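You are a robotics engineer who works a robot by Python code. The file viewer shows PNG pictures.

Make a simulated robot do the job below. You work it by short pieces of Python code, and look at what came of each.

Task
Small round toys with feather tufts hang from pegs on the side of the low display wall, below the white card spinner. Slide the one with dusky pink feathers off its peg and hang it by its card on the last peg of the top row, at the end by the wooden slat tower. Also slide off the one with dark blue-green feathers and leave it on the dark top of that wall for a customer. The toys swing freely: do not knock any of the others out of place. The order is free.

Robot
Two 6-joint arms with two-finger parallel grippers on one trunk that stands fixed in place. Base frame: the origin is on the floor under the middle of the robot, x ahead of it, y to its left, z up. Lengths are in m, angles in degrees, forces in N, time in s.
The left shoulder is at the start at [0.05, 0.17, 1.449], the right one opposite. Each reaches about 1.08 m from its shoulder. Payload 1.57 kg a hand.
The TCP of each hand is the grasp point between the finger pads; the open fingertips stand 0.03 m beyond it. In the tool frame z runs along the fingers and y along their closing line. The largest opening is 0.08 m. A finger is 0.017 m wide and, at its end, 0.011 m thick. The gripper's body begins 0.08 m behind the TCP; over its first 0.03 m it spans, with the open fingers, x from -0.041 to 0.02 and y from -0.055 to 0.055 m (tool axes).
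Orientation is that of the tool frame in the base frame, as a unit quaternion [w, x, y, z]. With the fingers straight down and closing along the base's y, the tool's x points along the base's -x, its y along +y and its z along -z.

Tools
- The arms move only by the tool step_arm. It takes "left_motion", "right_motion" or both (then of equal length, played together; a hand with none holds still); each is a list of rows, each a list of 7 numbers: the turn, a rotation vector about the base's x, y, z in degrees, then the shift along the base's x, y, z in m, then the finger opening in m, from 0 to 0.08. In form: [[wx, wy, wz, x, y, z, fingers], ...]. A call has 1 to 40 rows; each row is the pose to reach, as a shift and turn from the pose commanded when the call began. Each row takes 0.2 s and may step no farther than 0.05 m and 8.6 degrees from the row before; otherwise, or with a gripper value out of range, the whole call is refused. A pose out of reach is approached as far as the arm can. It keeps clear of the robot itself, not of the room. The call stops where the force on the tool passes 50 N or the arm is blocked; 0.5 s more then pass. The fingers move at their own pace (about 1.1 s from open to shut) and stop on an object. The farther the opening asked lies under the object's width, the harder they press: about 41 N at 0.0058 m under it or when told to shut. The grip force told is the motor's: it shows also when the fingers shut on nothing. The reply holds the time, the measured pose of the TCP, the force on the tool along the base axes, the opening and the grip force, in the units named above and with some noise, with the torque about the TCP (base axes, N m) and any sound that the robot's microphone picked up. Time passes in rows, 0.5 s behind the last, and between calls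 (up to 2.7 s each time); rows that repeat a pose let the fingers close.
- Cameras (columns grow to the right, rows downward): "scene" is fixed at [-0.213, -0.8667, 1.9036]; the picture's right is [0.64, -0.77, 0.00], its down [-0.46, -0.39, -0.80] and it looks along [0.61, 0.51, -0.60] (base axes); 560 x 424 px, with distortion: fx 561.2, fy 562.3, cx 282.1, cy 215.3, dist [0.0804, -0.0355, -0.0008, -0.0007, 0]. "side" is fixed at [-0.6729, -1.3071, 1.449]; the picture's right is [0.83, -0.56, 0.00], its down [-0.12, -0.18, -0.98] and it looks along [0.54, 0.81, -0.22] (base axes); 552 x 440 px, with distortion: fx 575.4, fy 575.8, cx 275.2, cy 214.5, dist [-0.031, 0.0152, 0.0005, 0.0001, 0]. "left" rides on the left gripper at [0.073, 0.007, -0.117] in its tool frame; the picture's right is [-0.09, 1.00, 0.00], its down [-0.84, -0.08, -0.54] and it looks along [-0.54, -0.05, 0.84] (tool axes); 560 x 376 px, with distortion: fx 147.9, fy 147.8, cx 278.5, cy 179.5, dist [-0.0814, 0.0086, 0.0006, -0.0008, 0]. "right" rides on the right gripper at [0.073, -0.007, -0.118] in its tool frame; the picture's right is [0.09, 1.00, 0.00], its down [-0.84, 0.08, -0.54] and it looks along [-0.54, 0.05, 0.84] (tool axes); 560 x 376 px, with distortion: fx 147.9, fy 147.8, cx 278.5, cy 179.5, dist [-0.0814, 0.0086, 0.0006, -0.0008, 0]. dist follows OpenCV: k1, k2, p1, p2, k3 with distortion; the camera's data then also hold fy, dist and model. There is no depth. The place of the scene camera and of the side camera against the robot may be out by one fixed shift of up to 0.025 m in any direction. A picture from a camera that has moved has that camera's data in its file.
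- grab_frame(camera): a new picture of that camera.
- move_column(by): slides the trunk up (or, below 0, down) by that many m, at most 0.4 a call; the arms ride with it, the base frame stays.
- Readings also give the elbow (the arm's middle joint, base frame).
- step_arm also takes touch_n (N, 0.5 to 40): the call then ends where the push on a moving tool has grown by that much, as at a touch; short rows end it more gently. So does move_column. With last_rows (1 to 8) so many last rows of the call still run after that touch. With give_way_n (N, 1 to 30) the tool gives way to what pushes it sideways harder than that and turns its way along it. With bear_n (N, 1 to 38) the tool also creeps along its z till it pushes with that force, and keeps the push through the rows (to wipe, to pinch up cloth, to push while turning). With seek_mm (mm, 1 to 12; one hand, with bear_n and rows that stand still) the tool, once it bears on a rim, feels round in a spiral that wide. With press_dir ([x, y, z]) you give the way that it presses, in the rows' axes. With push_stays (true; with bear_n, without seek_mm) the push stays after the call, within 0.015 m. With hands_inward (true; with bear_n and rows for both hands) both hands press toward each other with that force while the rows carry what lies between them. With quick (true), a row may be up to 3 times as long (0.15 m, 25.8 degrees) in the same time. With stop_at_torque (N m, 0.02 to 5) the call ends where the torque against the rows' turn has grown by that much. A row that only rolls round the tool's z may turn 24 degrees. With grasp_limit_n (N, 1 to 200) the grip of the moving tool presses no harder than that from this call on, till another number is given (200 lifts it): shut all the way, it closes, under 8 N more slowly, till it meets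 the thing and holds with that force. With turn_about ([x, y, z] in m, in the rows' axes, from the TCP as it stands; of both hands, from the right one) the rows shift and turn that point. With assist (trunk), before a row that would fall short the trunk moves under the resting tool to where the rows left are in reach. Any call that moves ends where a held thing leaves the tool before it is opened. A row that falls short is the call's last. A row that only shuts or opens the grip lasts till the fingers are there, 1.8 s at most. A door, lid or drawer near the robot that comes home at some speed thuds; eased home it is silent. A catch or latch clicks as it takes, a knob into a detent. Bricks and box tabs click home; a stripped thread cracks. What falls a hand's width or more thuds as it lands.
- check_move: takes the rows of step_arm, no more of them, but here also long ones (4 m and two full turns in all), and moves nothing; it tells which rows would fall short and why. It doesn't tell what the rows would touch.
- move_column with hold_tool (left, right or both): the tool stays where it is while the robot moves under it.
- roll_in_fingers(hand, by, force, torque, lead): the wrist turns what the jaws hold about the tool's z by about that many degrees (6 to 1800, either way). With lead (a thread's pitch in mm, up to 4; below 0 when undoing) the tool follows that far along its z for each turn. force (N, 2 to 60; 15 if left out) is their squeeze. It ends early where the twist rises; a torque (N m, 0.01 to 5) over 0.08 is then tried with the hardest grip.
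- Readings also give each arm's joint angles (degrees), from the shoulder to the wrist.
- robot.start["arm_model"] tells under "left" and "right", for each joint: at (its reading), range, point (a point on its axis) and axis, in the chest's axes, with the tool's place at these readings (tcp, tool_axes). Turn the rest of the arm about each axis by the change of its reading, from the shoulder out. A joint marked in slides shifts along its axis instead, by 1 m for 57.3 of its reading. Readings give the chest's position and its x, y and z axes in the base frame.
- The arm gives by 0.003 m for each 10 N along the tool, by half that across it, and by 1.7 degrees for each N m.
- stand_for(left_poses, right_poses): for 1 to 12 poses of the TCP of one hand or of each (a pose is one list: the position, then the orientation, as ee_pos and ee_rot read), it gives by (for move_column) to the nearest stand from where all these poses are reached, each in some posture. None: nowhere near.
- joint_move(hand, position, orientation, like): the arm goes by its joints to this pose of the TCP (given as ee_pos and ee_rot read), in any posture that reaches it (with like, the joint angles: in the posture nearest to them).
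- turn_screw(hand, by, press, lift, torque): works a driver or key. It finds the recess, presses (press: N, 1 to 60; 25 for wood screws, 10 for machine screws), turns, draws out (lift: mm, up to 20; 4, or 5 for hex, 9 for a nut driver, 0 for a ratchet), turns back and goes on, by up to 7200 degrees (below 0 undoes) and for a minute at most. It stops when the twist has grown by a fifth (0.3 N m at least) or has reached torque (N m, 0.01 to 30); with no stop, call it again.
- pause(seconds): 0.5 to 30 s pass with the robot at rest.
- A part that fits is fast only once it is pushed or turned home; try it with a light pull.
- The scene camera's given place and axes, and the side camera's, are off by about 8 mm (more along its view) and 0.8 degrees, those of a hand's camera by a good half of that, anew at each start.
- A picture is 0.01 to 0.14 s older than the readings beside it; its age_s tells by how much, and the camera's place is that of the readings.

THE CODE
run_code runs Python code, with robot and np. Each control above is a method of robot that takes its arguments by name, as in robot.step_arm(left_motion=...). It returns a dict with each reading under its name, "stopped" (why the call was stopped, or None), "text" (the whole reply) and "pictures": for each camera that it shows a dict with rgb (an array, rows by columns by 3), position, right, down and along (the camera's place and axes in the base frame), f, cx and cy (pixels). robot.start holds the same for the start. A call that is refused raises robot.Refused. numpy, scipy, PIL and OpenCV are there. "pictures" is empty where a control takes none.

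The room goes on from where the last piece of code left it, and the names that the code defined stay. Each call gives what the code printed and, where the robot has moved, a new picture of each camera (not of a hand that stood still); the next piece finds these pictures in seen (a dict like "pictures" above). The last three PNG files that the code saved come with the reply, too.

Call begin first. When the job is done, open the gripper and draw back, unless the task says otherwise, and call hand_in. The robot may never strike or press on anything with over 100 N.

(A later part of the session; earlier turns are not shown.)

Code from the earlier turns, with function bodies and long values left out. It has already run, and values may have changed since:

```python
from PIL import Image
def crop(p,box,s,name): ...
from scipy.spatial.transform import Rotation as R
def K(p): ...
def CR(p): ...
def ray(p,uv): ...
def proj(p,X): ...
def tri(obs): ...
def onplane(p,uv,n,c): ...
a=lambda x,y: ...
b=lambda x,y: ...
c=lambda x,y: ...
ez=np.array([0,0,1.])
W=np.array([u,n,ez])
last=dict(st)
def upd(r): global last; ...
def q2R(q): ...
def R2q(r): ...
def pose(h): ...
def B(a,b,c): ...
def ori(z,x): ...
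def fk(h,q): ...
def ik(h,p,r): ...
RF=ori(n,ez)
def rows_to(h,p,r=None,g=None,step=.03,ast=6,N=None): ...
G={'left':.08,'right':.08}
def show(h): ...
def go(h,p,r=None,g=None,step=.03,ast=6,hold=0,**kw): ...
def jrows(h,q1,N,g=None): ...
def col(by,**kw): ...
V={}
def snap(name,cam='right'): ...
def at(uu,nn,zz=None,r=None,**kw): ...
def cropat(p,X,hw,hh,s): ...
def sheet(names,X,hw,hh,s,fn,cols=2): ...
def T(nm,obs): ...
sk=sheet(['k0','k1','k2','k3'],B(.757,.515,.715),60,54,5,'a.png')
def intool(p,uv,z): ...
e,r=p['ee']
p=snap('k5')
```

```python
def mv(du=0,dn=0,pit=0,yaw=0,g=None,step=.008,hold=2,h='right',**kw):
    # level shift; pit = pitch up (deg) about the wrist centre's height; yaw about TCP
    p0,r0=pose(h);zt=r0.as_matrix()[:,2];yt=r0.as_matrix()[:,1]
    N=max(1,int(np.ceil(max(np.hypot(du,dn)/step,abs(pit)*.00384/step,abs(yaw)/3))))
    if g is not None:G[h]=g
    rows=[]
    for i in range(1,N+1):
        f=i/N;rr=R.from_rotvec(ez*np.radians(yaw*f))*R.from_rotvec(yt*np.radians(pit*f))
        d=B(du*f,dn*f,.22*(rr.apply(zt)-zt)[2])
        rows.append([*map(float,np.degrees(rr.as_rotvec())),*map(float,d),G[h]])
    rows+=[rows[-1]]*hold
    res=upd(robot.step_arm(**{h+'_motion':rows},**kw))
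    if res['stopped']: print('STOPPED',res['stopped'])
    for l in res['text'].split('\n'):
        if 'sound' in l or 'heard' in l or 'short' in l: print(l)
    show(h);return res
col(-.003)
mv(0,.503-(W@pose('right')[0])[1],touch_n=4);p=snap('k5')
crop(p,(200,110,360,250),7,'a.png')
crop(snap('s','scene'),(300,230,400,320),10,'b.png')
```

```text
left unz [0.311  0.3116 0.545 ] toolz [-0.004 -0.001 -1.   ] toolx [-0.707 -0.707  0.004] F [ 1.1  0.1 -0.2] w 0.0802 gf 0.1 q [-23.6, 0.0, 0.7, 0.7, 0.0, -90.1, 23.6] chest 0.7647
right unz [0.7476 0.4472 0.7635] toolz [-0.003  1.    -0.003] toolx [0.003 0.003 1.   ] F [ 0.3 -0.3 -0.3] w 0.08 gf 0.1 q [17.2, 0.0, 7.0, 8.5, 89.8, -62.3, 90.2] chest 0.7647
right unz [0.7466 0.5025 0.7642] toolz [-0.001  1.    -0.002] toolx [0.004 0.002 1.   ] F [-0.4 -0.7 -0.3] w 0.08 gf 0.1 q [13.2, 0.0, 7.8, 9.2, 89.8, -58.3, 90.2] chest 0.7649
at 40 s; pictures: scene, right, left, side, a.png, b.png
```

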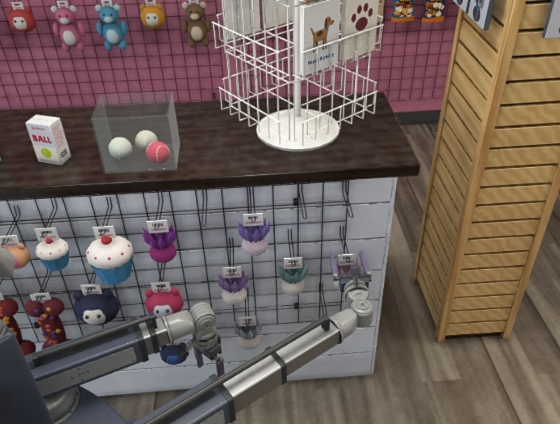

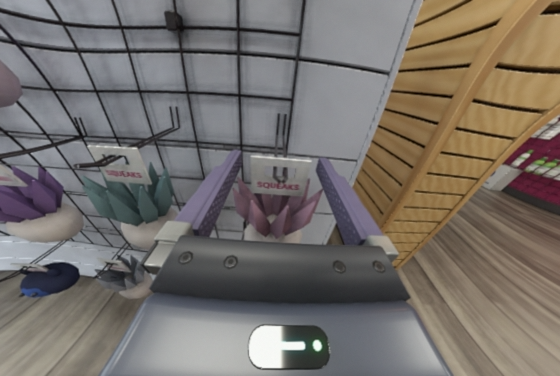

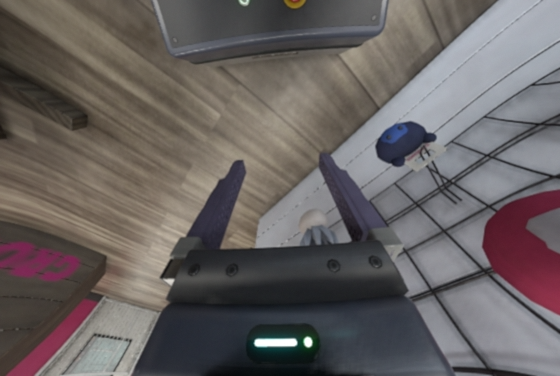

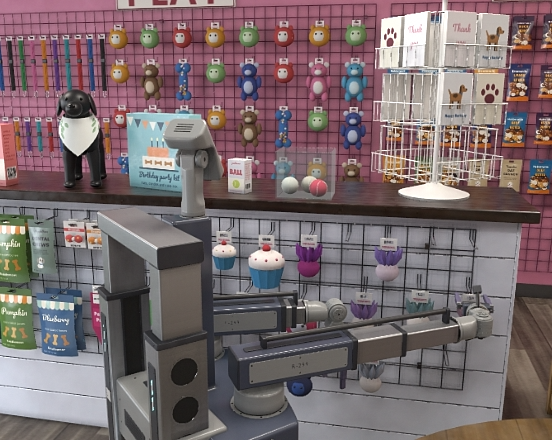

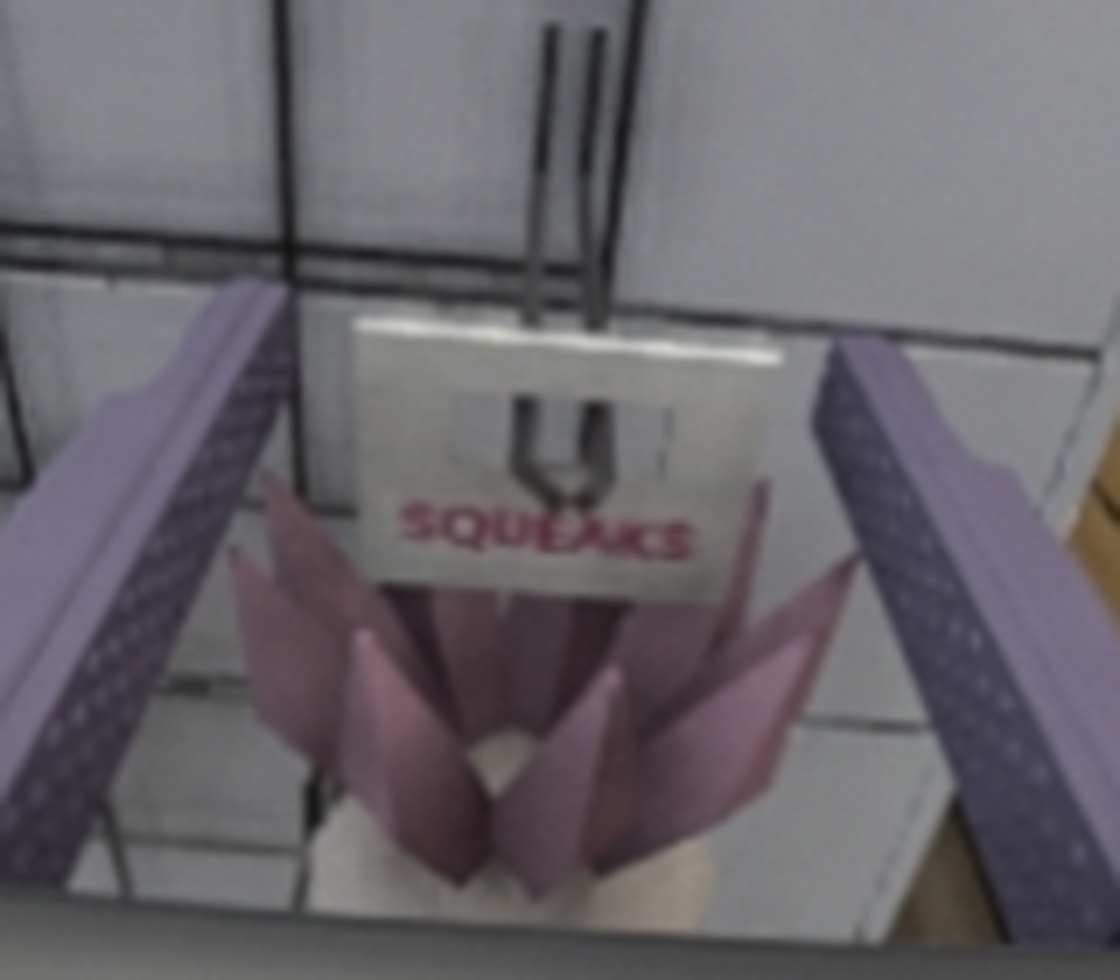

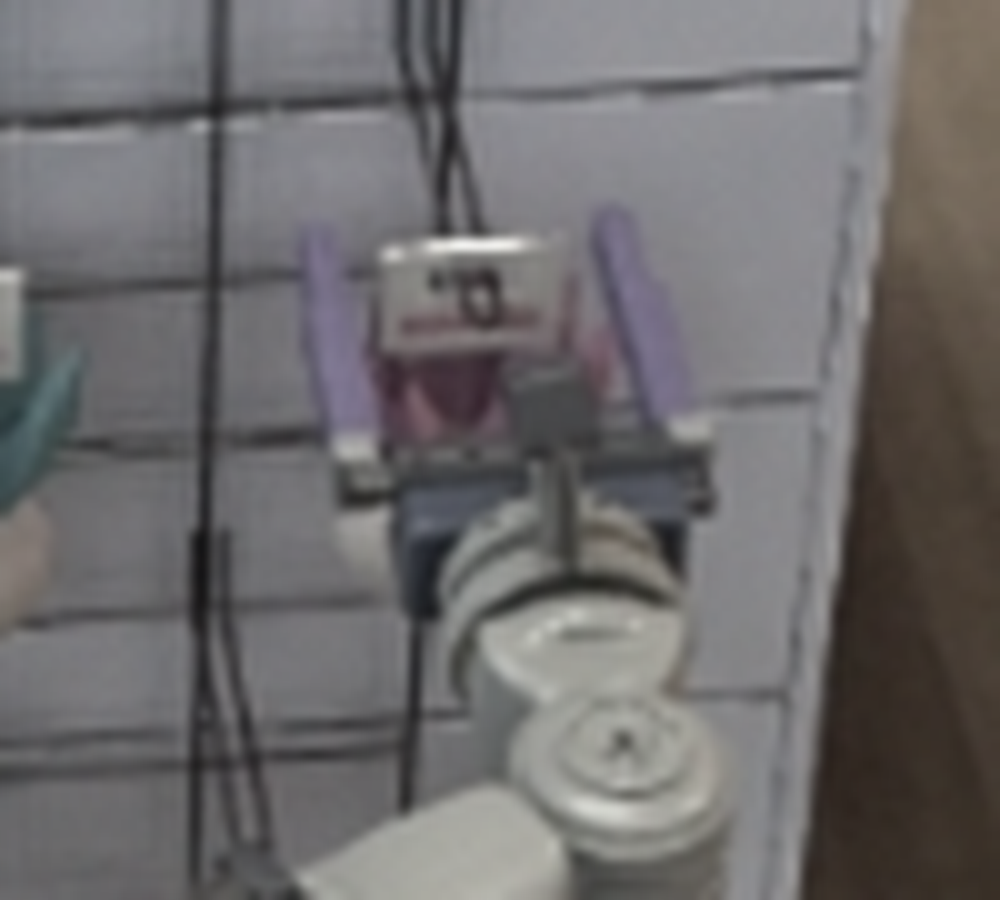

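```python
def grip(ws,h='right',**kw):
    G[h]=ws[-1]
    res=upd(robot.step_arm(**{h+'_motion':[[0,0,0,0,0,0,float(w)] for w in ws]},**kw))
    if res['stopped']: print('STOPPED',res['stopped'])
    show(h);return res
def pz(t=1.0):
    res=upd(robot.pause(seconds=t));show('right');print('torque',W@np.array(last['right_torque']));return res
pz(1.5)
grip([.072,.066,.062],grasp_limit_n=10)
res=grip([.056,.05,.045,.045],grasp_limit_n=10)
pz(1.5)
p=snap('k6');crop(p,(200,110,360,250),7,'a.png')
```

```text
right unz [0.7466 0.5025 0.7642] toolz [-0.003  1.    -0.002] toolx [0.002 0.002 1.   ] F [ 0.1 -0.3 -0.8] w 0.08 gf 0.0 q [13.2, 0.0, 7.8, 9.2, 89.8, -58.3, 90.2] chest 0.7649
torque [-0.0212 -0.0212  0.    ]
right unz [0.7464 0.503  0.7643] toolz [-0.004  1.    -0.002] toolx [0.004 0.002 1.   ] F [-0.1  0.   0.5] w 0.0625 gf 0.0 q [13.1, 0.0, 7.8, 9.2, 89.9, -58.3, 90.4] chest 0.7649
right unz [0.7466 0.5031 0.7642] toolz [-0.003  1.    -0.004] toolx [0.009 0.004 1.   ] F [-0.4  0.7  0.3] w 0.0469 gf 5.0 q [13.1, 0.0, 7.8, 9.2, 89.8, -58.3, 90.5] chest 0.7649
right unz [0.7473 0.5043 0.7629] toolz [-0.003  1.    -0.004] toolx [0.006 0.004 1.   ] F [ 0.5 -0.9 -0.2] w 0.0462 gf 4.6 q [13.1, 0.0, 7.8, 9.2, 89.8, -58.3, 90.4] chest 0.7649
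torque [-0.0212  0.0212  0.03  ]
at 46 s; pictures: scene, right, side, a.png
```

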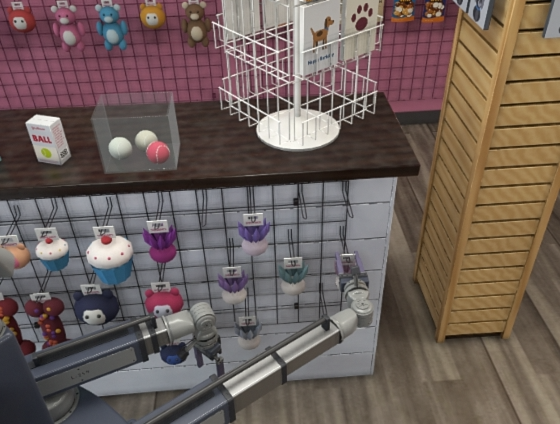

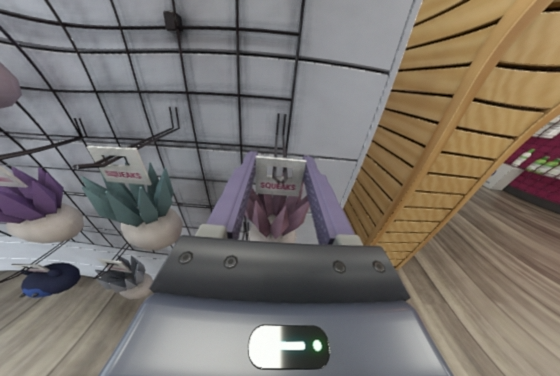

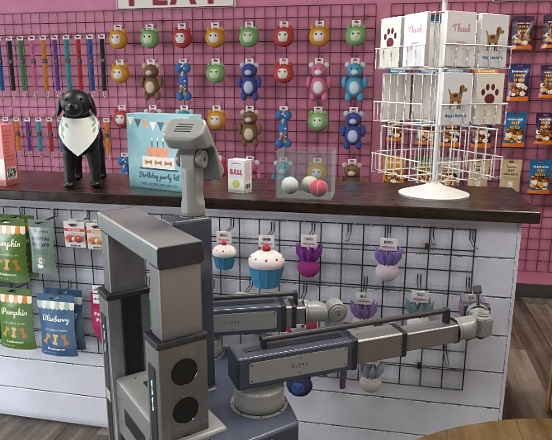

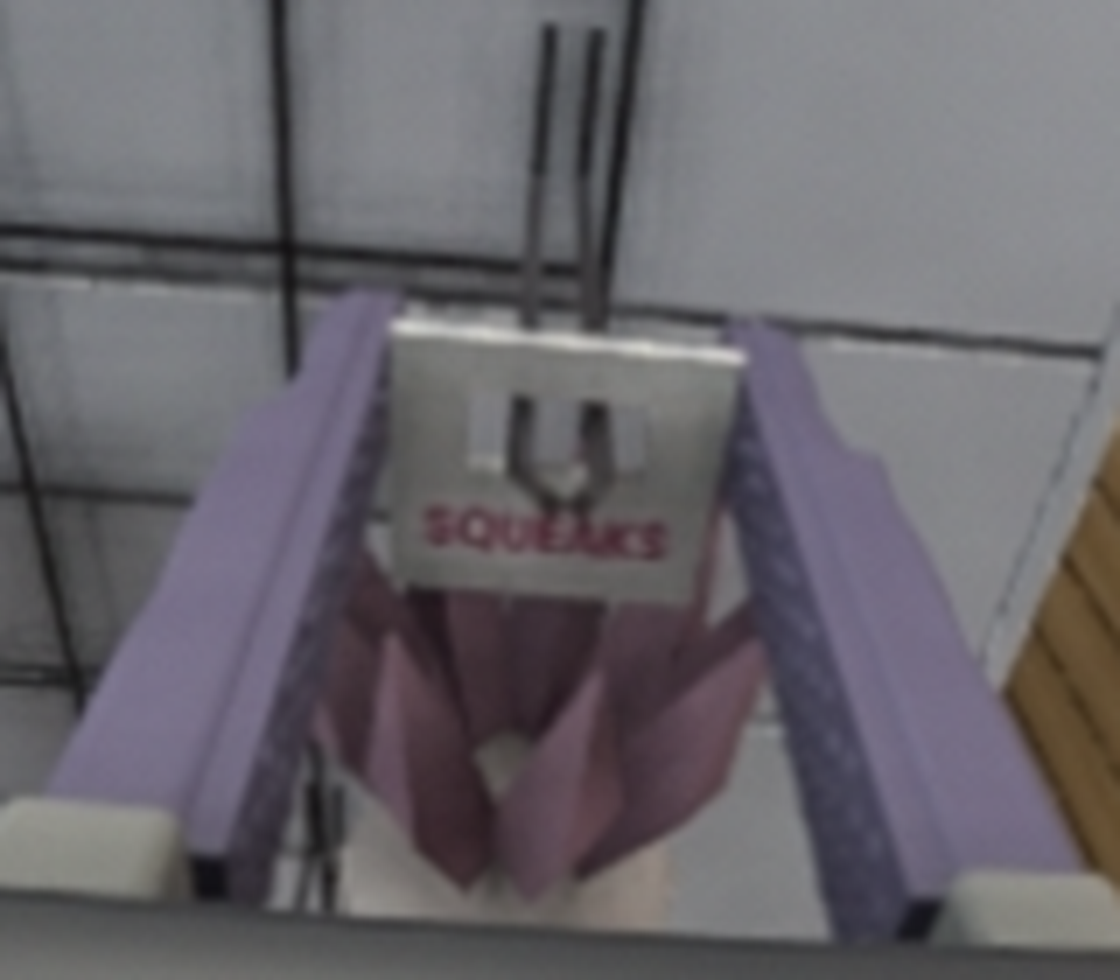

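```python
col(.004);pz(1)
p=snap('k7');crop(p,(230,130,330,220),10,'a.png')
mv(0,-.014,step=.004,touch_n=3);pz(1)
p=snap('k8');crop(p,(230,130,330,220),10,'b.png')
```

```text
STOPPED the held thing left the tool; the commanded pose is now the measured one
left unz [0.3121 0.3114 0.5488] toolz [-0.004 -0.001 -1.   ] toolx [-0.707 -0.707  0.004] F [-0.1 -0.2 -1.1] w 0.0802 gf 0.1 q [-23.6, 0.0, 0.7, 0.7, 0.0, -90.1, 23.6] chest 0.7685
right unz [0.7464 0.503  0.7674] toolz [-0.006  1.    -0.001] toolx [0.008 0.001 1.   ] F [ 0.1  0.4 -0.3] w 0.0449 gf 1.4 q [13.1, 0.0, 7.8, 9.2, 89.9, -58.3, 90.5] chest 0.7685
right unz [0.7467 0.5029 0.7674] toolz [-0.003  1.     0.   ] toolx [ 0.008 -0.     1.   ] F [ 0.1  0.1 -0.2] w 0.0451 gf 2.5 q [13.1, 0.0, 7.8, 9.2, 89.9, -58.3, 90.4] chest 0.7685
torque [0.0354 0.0071 0.01  ]
right unz [0.7475 0.4894 0.7669] toolz [-0.003  1.    -0.003] toolx [0.009 0.003 1.   ] F [1.3 0.6 0.4] w 0.0451 gf 2.6 q [14.1, 0.0, 7.6, 9.0, 89.9, -59.3, 90.5] chest 0.7685
right unz [0.747  0.4895 0.7669] toolz [-0.004  1.    -0.002] toolx [0.01  0.002 1.   ] F [ 1.1 -0.8  0.3] w 0.0452 gf 2.1 q [14.1, 0.0, 7.6, 9.0, 89.9, -59.3, 90.5] chest 0.7685
torque [0.0141 0.0424 0.    ]
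at 51 s; pictures: scene, right, left, side, a.png, b.png
```

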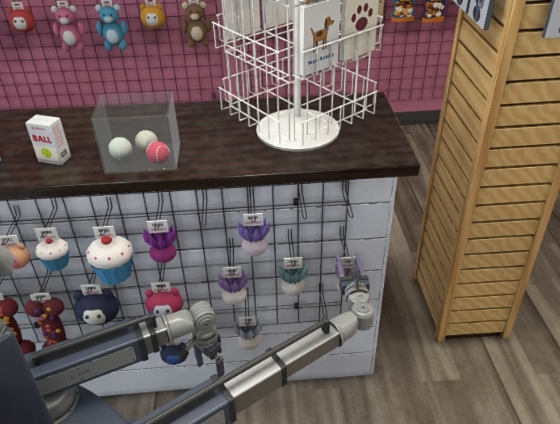

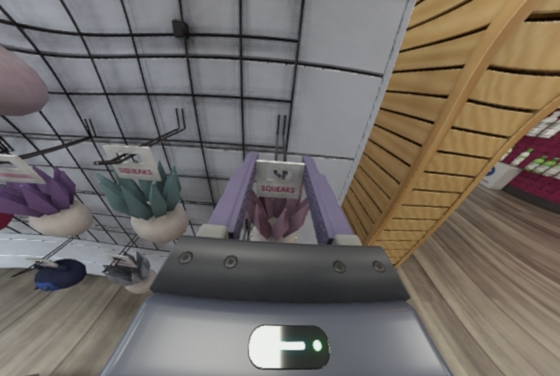

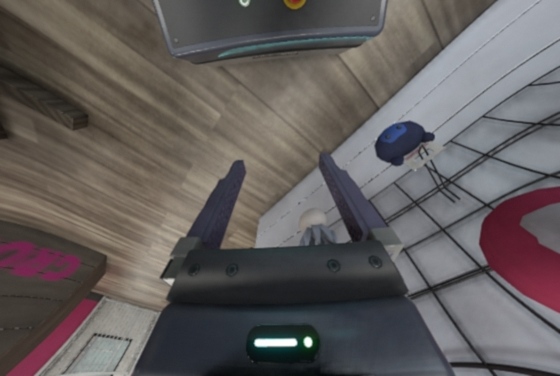

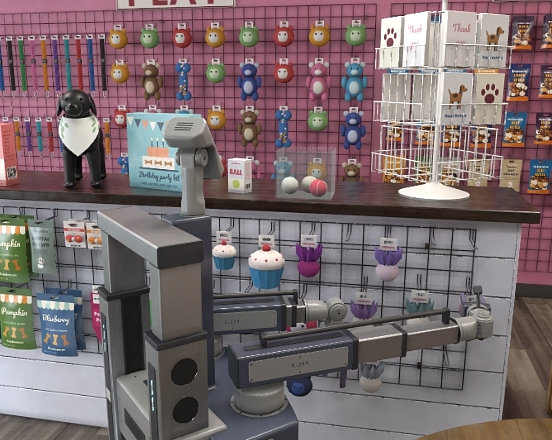

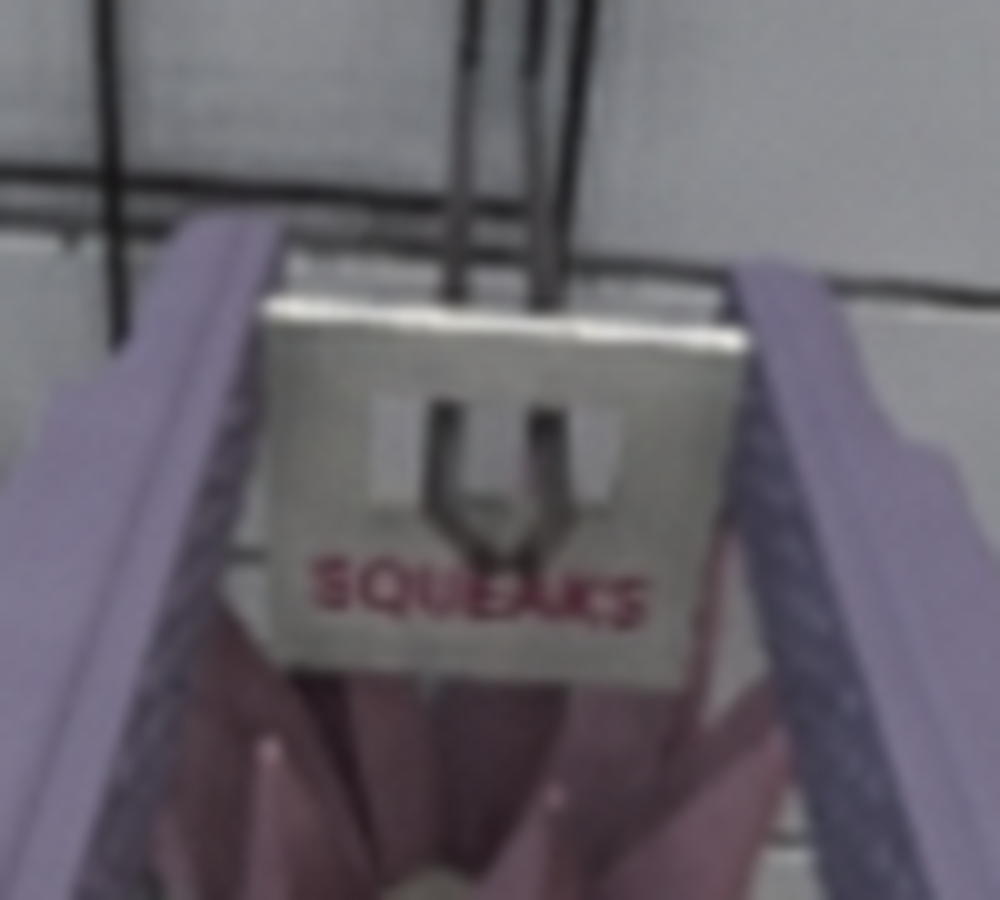

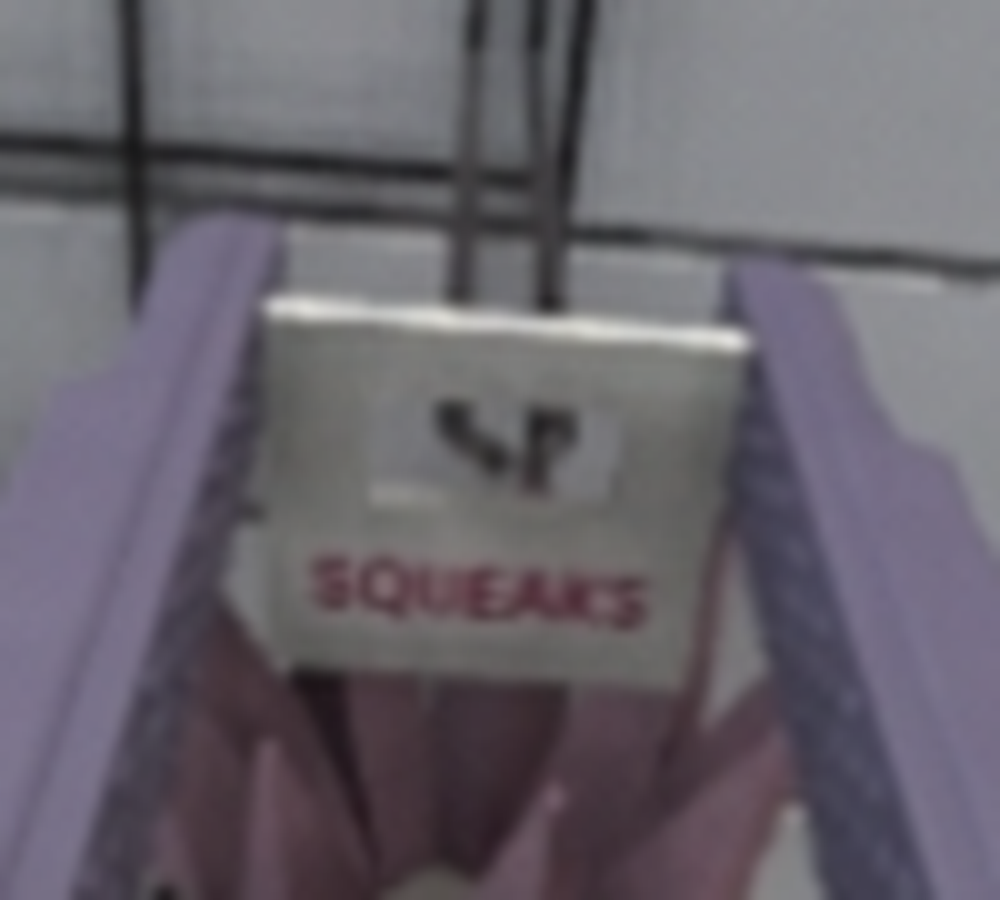

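```python
grip([.041,.037,.037],grasp_limit_n=10)
for i in range(3): pz(1)
p=snap('k9');crop(p,(230,130,330,220),10,'a.png')
crop(snap('s','scene'),(300,230,400,320),10,'b.png')
```

```text
right unz [0.7471 0.4894 0.7669] toolz [-0.006  1.    -0.003] toolx [0.012 0.003 1.   ] F [-0.6  1.1 -0.3] w 0.0407 gf 7.4 q [14.1, 0.0, 7.6, 9.0, 89.9, -59.3, 90.6] chest 0.7685
right unz [0.7474 0.4895 0.7669] toolz [-0.008  1.    -0.002] toolx [0.01  0.002 1.   ] F [-0.3  0.7  0.5] w 0.0387 gf 5.3 q [14.1, 0.0, 7.6, 9.0, 89.9, -59.3, 90.7] chest 0.7685
torque [-0.0212  0.0495  0.    ]
right unz [0.7473 0.4895 0.7668] toolz [-0.001  1.    -0.002] toolx [0.004 0.002 1.   ] F [-0.4 -0.7  0.3] w 0.0455 gf 2.0 q [14.1, 0.0, 7.6, 9.0, 89.8, -59.3, 90.4] chest 0.7685
torque [0.0354 0.0212 0.03  ]
right unz [0.7469 0.4895 0.7669] toolz [-0.005  1.    -0.002] toolx [0.007 0.002 1.   ] F [ 0.6 -0.1  0.3] w 0.0424 gf 3.8 q [14.1, 0.0, 7.6, 9.0, 89.9, -59.3, 90.4] chest 0.7685
torque [-0.0141 -0.0141 -0.02  ]
at 56 s; pictures: scene, side, a.png, b.png
```

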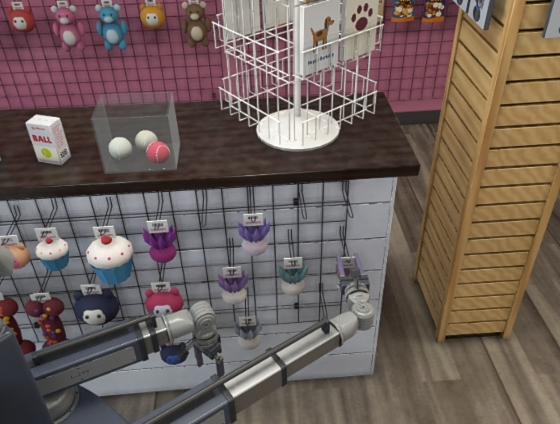

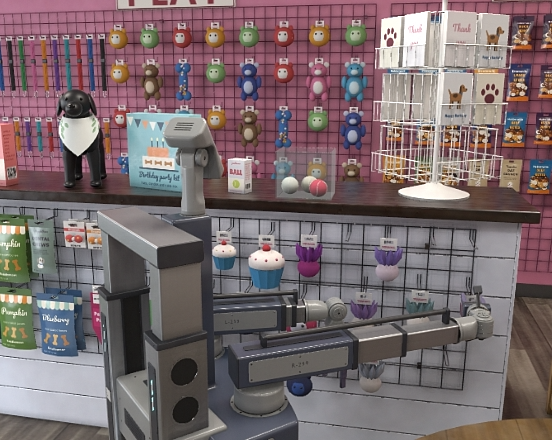

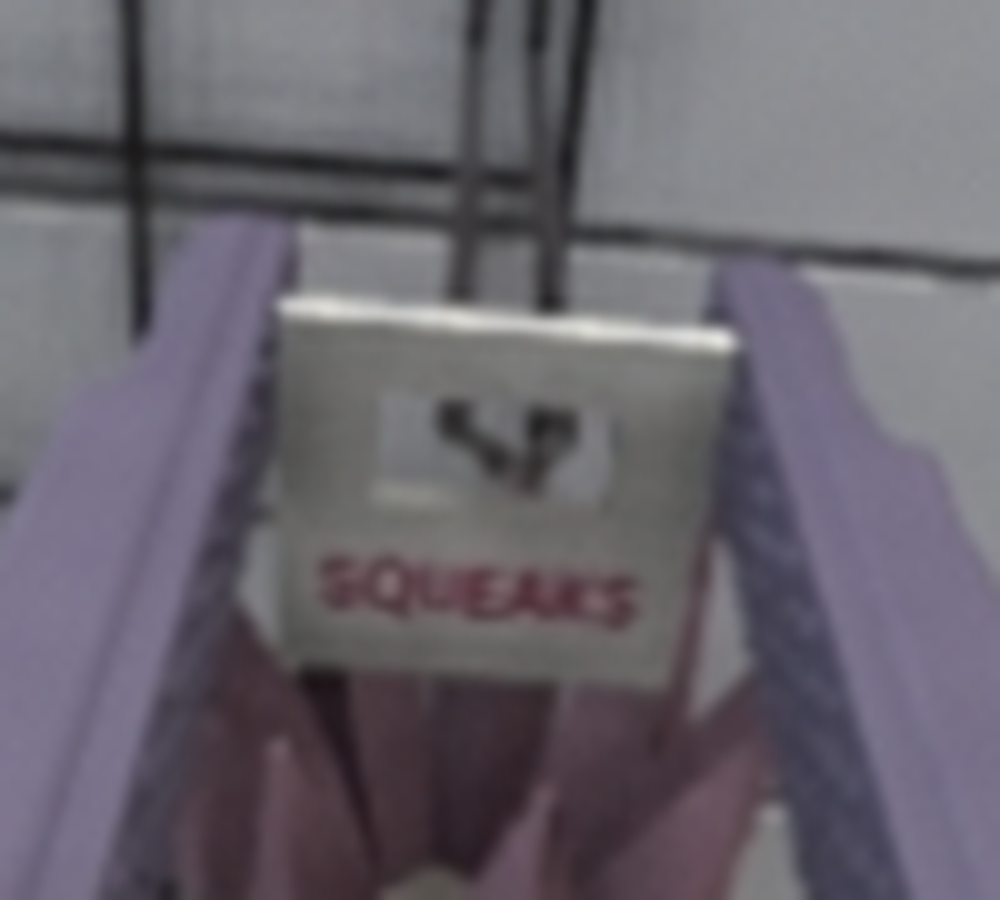

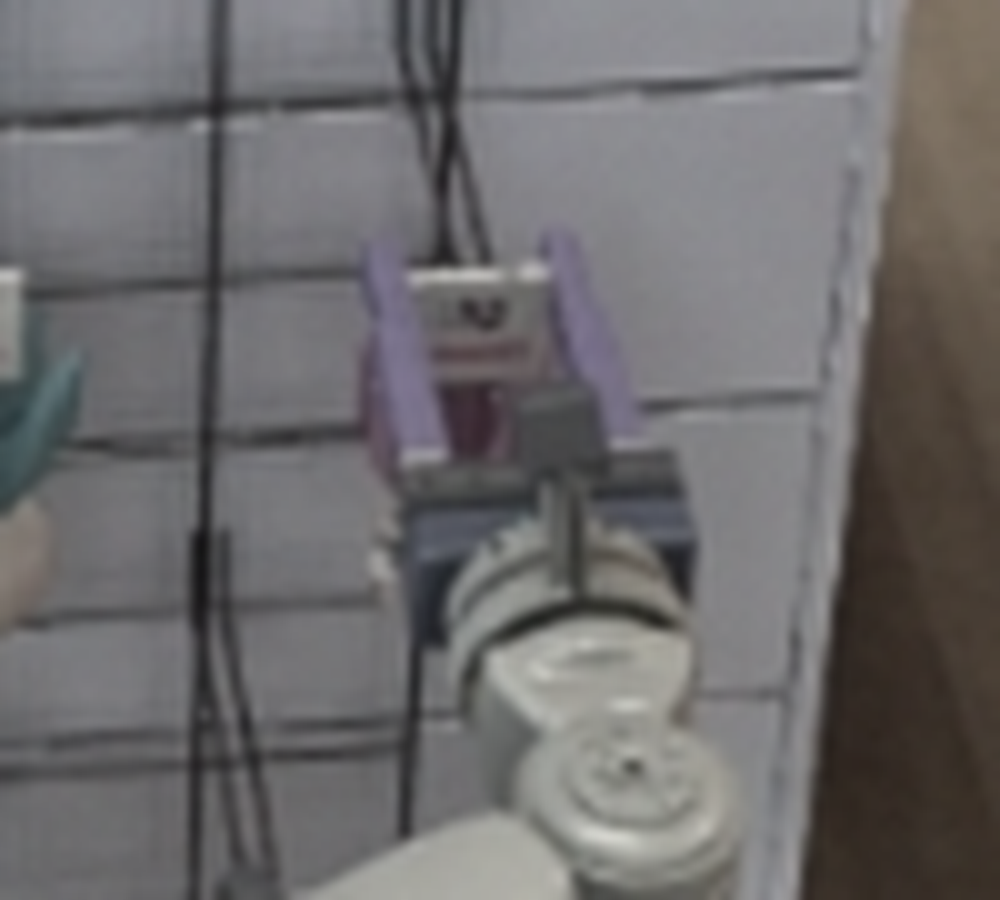

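```python
def log(N=8,t=.5):
    o=[]
    for i in range(N):
        r=upd(robot.pause(seconds=t));o.append((r['t'],r['right_grip_width'],r['right_grip_force']))
    print(o)
log(8)
print(last['text'])
```

```text
[(56.1, 0.0397, 7.6), (56.6, 0.0389, 5.7), (57.1, 0.0384, 7.1), (57.6, 0.0381, 6.6), (58.1, 0.0381, 6.5), (58.7, 0.0381, 6.4), (59.2, 0.0381, 6.3), (59.7, 0.0381, 6.4)]
t: 59.7
left_ee_pos: [0.4409, -0.0005, 0.5488]
left_ee_rot: [-0.002, 0.0, 1.0, 0.001]
left_wrist_force: [-0.1, 0.5, -0.9]
left_mean force: [-0.26, 0.05, -0.3]
left_torque: [0.01, -0.03, 0.02]
left_grip_width: 0.0802
left_grip_force: 0.1
left_joint angles: [-23.6, 0.0, 0.7, 0.7, 0.0, -90.1, 23.6]
left_elbow: [0.349, 0.0387, 0.767]
right_ee_pos: [0.8747, -0.1823, 0.7669]
right_ee_rot: [-0.274, 0.655, 0.269, 0.651]
right_wrist_force: [0.4, -0.1, -0.1]
right_mean force: [-0.54, 0.22, 0.05]
right_torque: [0.02, 0.01, 0.02]
right_grip_width: 0.0381
right_grip_force: 6.4
right_joint angles: [14.1, 0.0, 7.6, 9.0, 89.9, -59.3, 90.5]
right_elbow: [0.6226, -0.3153, 0.7706]
trunk travel left (down, up): [-0.274, 0.696]
chest position: [0.0005, 0.0003, 0.7685]
chest axes: [[1.0, 0.0, -0.0003], [0.0, 1.0, 0.0004], [0.0003, -0.0004, 1.0]]
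at 60 s; pictures: scene, right, side
```

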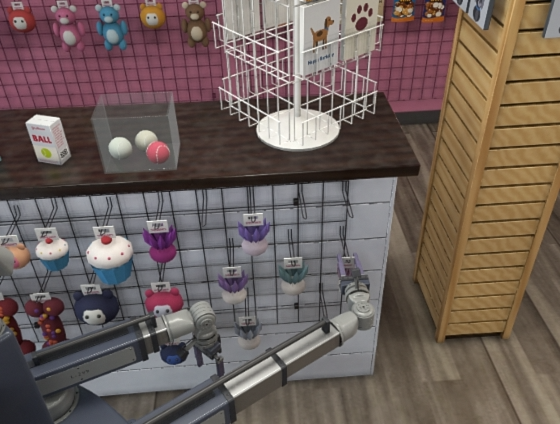

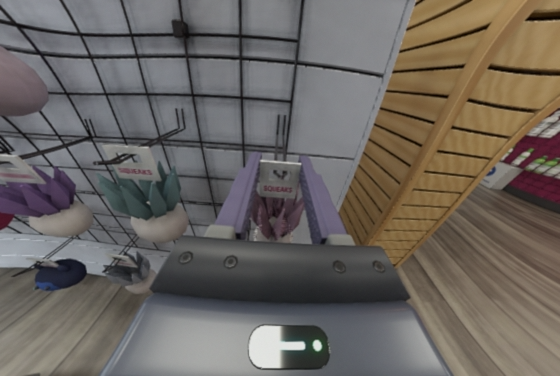

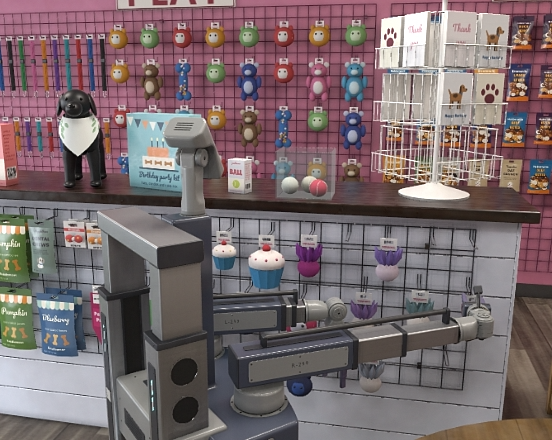

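```python
grip([0,0,0],grasp_limit_n=7)
log(10)
p=snap('k10');crop(p,(230,130,330,220),10,'a.png')
```

```text
right unz [0.7474 0.4896 0.7669] toolz [-0.004  1.    -0.002] toolx [0.01  0.002 1.   ] F [-0.6 -0.2  0.7] w 0.0381 gf 6.2 q [14.1, 0.0, 7.6, 9.0, 89.9, -59.3, 90.5] chest 0.7685
[(60.9, 0.0381, 6.1), (61.5, 0.0381, 6.2), (62.0, 0.0381, 6.3), (62.5, 0.0381, 5.9), (63.0, 0.0381, 5.8), (63.5, 0.0381, 5.8), (64.0, 0.0381, 6.0), (64.5, 0.0381, 6.1), (65.0, 0.0381, 5.8), (65.5, 0.0381, 5.8)]
at 66 s; pictures: scene, side, a.png
```

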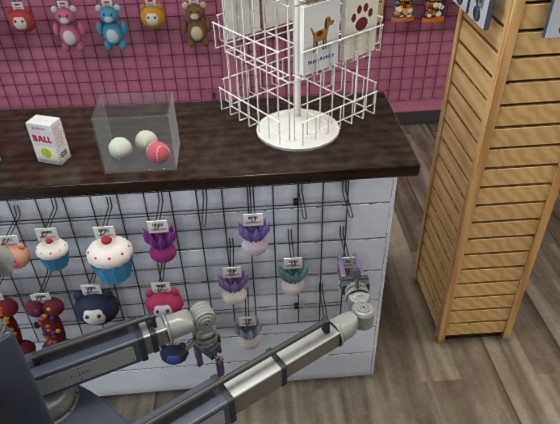

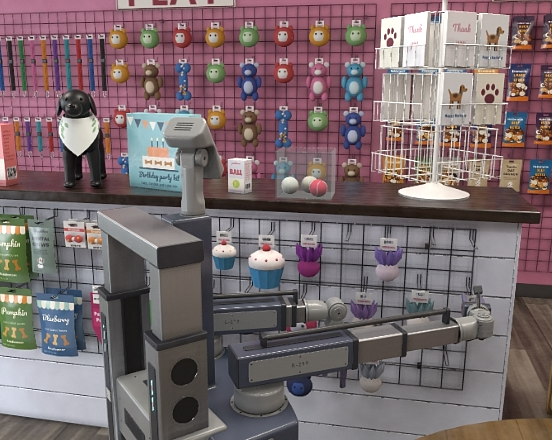

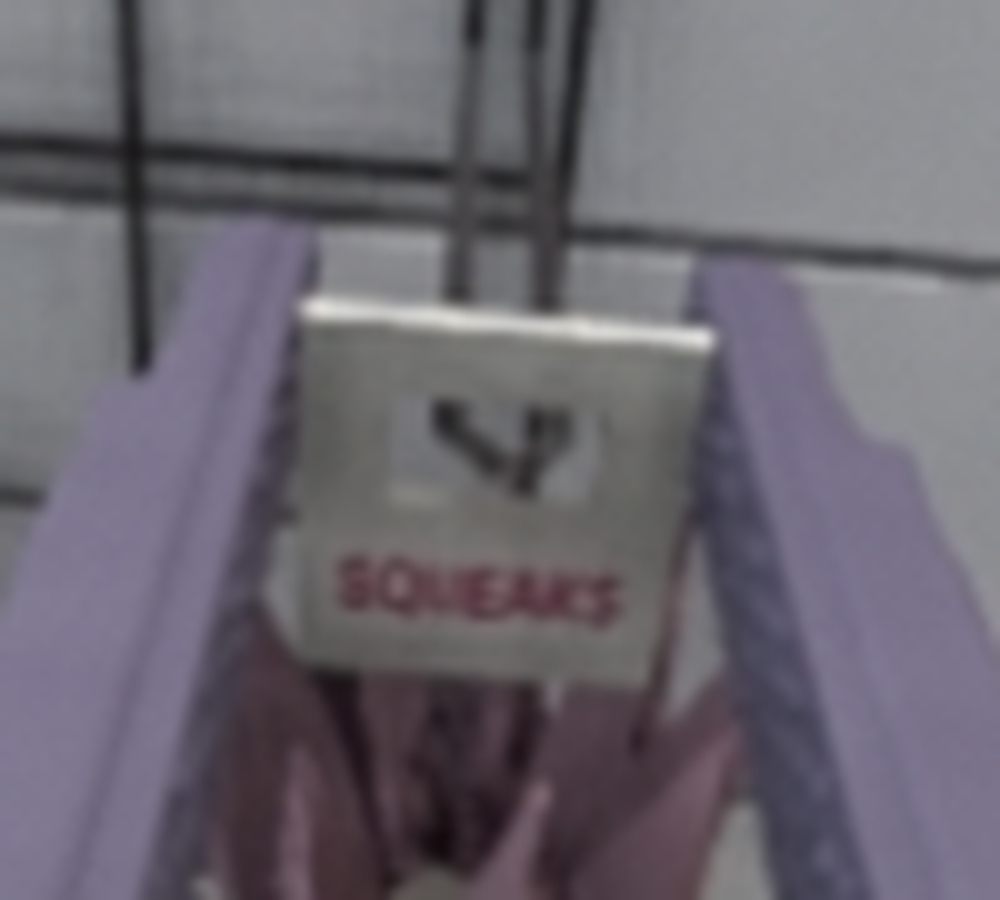

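```python
col(.004)
snap('k11');log(3,2);snap('k12')
def fix(names,box,s,fn,cols=2):
    ims=[Image.fromarray(V[k]['rgb']).crop(box) for k in names];ims=[i.resize((i.width*s,i.height*s),Image.BICUBIC) for i in ims];w,h=ims[0].size
    out=Image.new('RGB',(w*cols,h*((len(ims)+cols-1)//cols)))
    for i,im in enumerate(ims): out.paste(im,(w*(i%cols),h*(i//cols)))
    out.save(fn)
    return lambda x,y:(V[names[int(x//w)+cols*int(y//h)]],np.array([box[0]+(x%w+.5)/s-.5,box[1]+(y%h+.5)/s-.5]))
fix(['k8','k10','k11','k12'],(250,150,310,205),10,'a.png')
```

```text
left unz [0.3114 0.3131 0.5517] toolz [-0.004 -0.001 -1.   ] toolx [-0.707 -0.707  0.004] F [-0.4  0.3  0.1] w 0.0802 gf 0.0 q [-23.6, 0.0, 0.7, 0.7, 0.0, -90.1, 23.6] chest 0.7723
right unz [0.7471 0.4899 0.771 ] toolz [-0.003  1.    -0.003] toolx [0.009 0.003 1.   ] F [-0.3  0.4 -1.2] w 0.0381 gf 6.0 q [14.1, 0.0, 7.6, 9.0, 89.8, -59.3, 90.6] chest 0.7723
[(68.3, 0.0381, 6.2), (70.3, 0.0381, 5.8), (72.3, 0.0381, 6.1)]
at 72 s; pictures: scene, right, left, side, a.png
```

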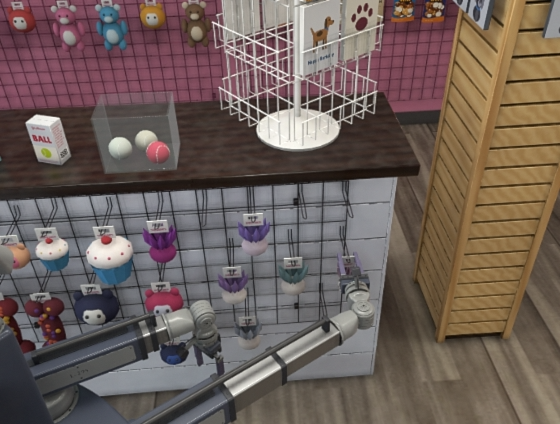

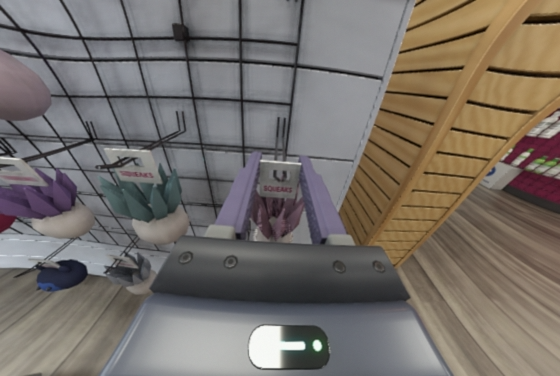

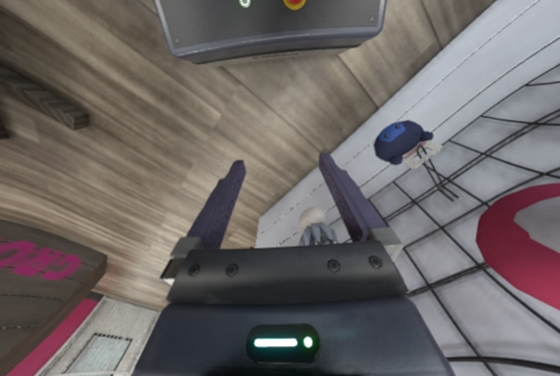

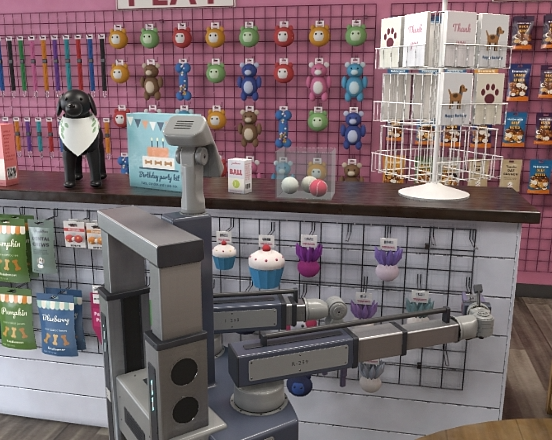

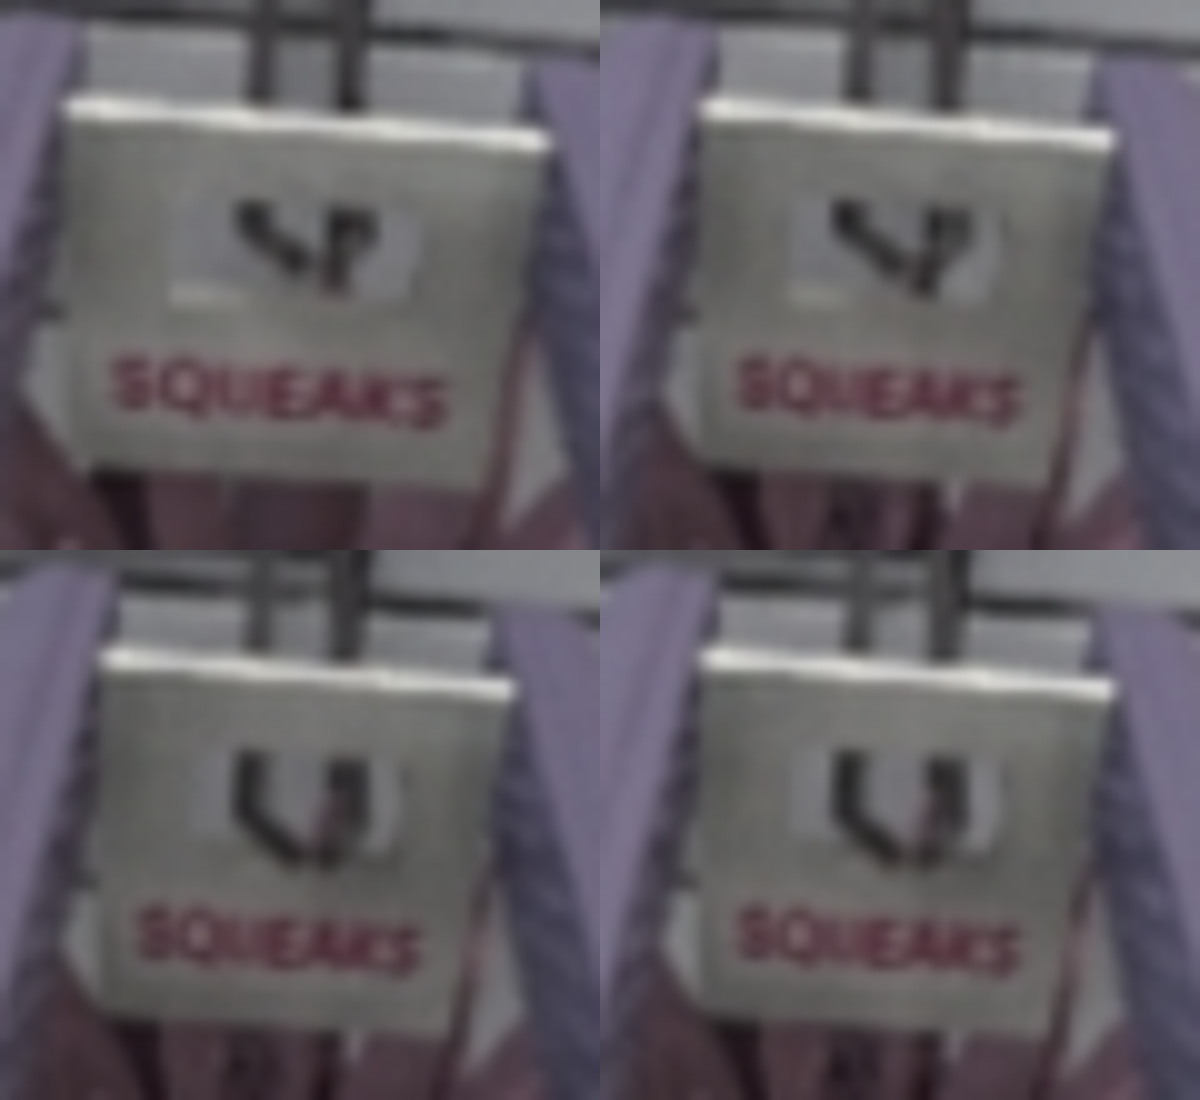

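```python
def up(by,**kw):
    res=upd(robot.move_column(by=float(by),**kw))
    if res['stopped']: print('STOPPED',res['stopped'])
    show('right');return res
mv(0,-.005,step=.003);snap('o1')
up(.003);mv(0,-.005,step=.003);snap('o2')
up(.003);mv(0,-.005,step=.003);snap('o3')
up(.0015);mv(0,-.005,step=.003);snap('o4')
fix(['o1','o2','o3','o4'],(250,145,310,200),10,'a.png')
```

```text
right unz [0.7479 0.4849 0.7714] toolz [-0.003  1.    -0.003] toolx [0.009 0.003 1.   ] F [-0.2 -0.2 -0.1] w 0.0381 gf 5.8 q [14.5, 0.0, 7.5, 8.9, 89.8, -59.7, 90.6] chest 0.7723
right unz [0.7476 0.4842 0.7736] toolz [-0.003  1.    -0.003] toolx [0.009 0.003 1.   ] F [ 0.4  0.3 -0.5] w 0.0381 gf 6.3 q [14.5, 0.0, 7.5, 8.9, 89.8, -59.7, 90.6] chest 0.7753
right unz [0.7479 0.4792 0.7745] toolz [-0.005  1.    -0.001] toolx [0.009 0.001 1.   ] F [ 0.1 -0.5 -0.3] w 0.0381 gf 6.3 q [14.8, 0.0, 7.4, 8.9, 90.0, -60.0, 90.5] chest 0.7753
right unz [0.7473 0.4797 0.7784] toolz [-0.001  1.    -0.002] toolx [0.01  0.002 1.   ] F [ 0.8 -0.6 -0.7] w 0.0381 gf 6.0 q [14.8, 0.0, 7.4, 8.9, 89.9, -60.0, 90.5] chest 0.7787
right unz [0.7465 0.4745 0.777 ] toolz [-0.004  1.    -0.003] toolx [0.007 0.003 1.   ] F [ 0.1 -0.1 -0.7] w 0.0381 gf 5.8 q [15.2, 0.0, 7.4, 8.8, 89.8, -60.4, 90.6] chest 0.7787
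right unz [0.7476 0.4746 0.7786] toolz [-0.004  1.     0.001] toolx [ 0.009 -0.001  1.   ] F [-0.2 -0.5 -0.5] w 0.0381 gf 5.7 q [15.2, 0.0, 7.4, 8.8, 90.0, -60.4, 90.5] chest 0.7782
right unz [0.7456 0.4697 0.7786] toolz [-0.006  1.    -0.001] toolx [0.008 0.001 1.   ] F [ 0.4 -0.1  0. ] w 0.0381 gf 5.8 q [15.6, 0.0, 7.3, 8.7, 89.9, -60.8, 90.5] chest 0.7782
at 78 s; pictures: scene, right, left, side, a.png
```

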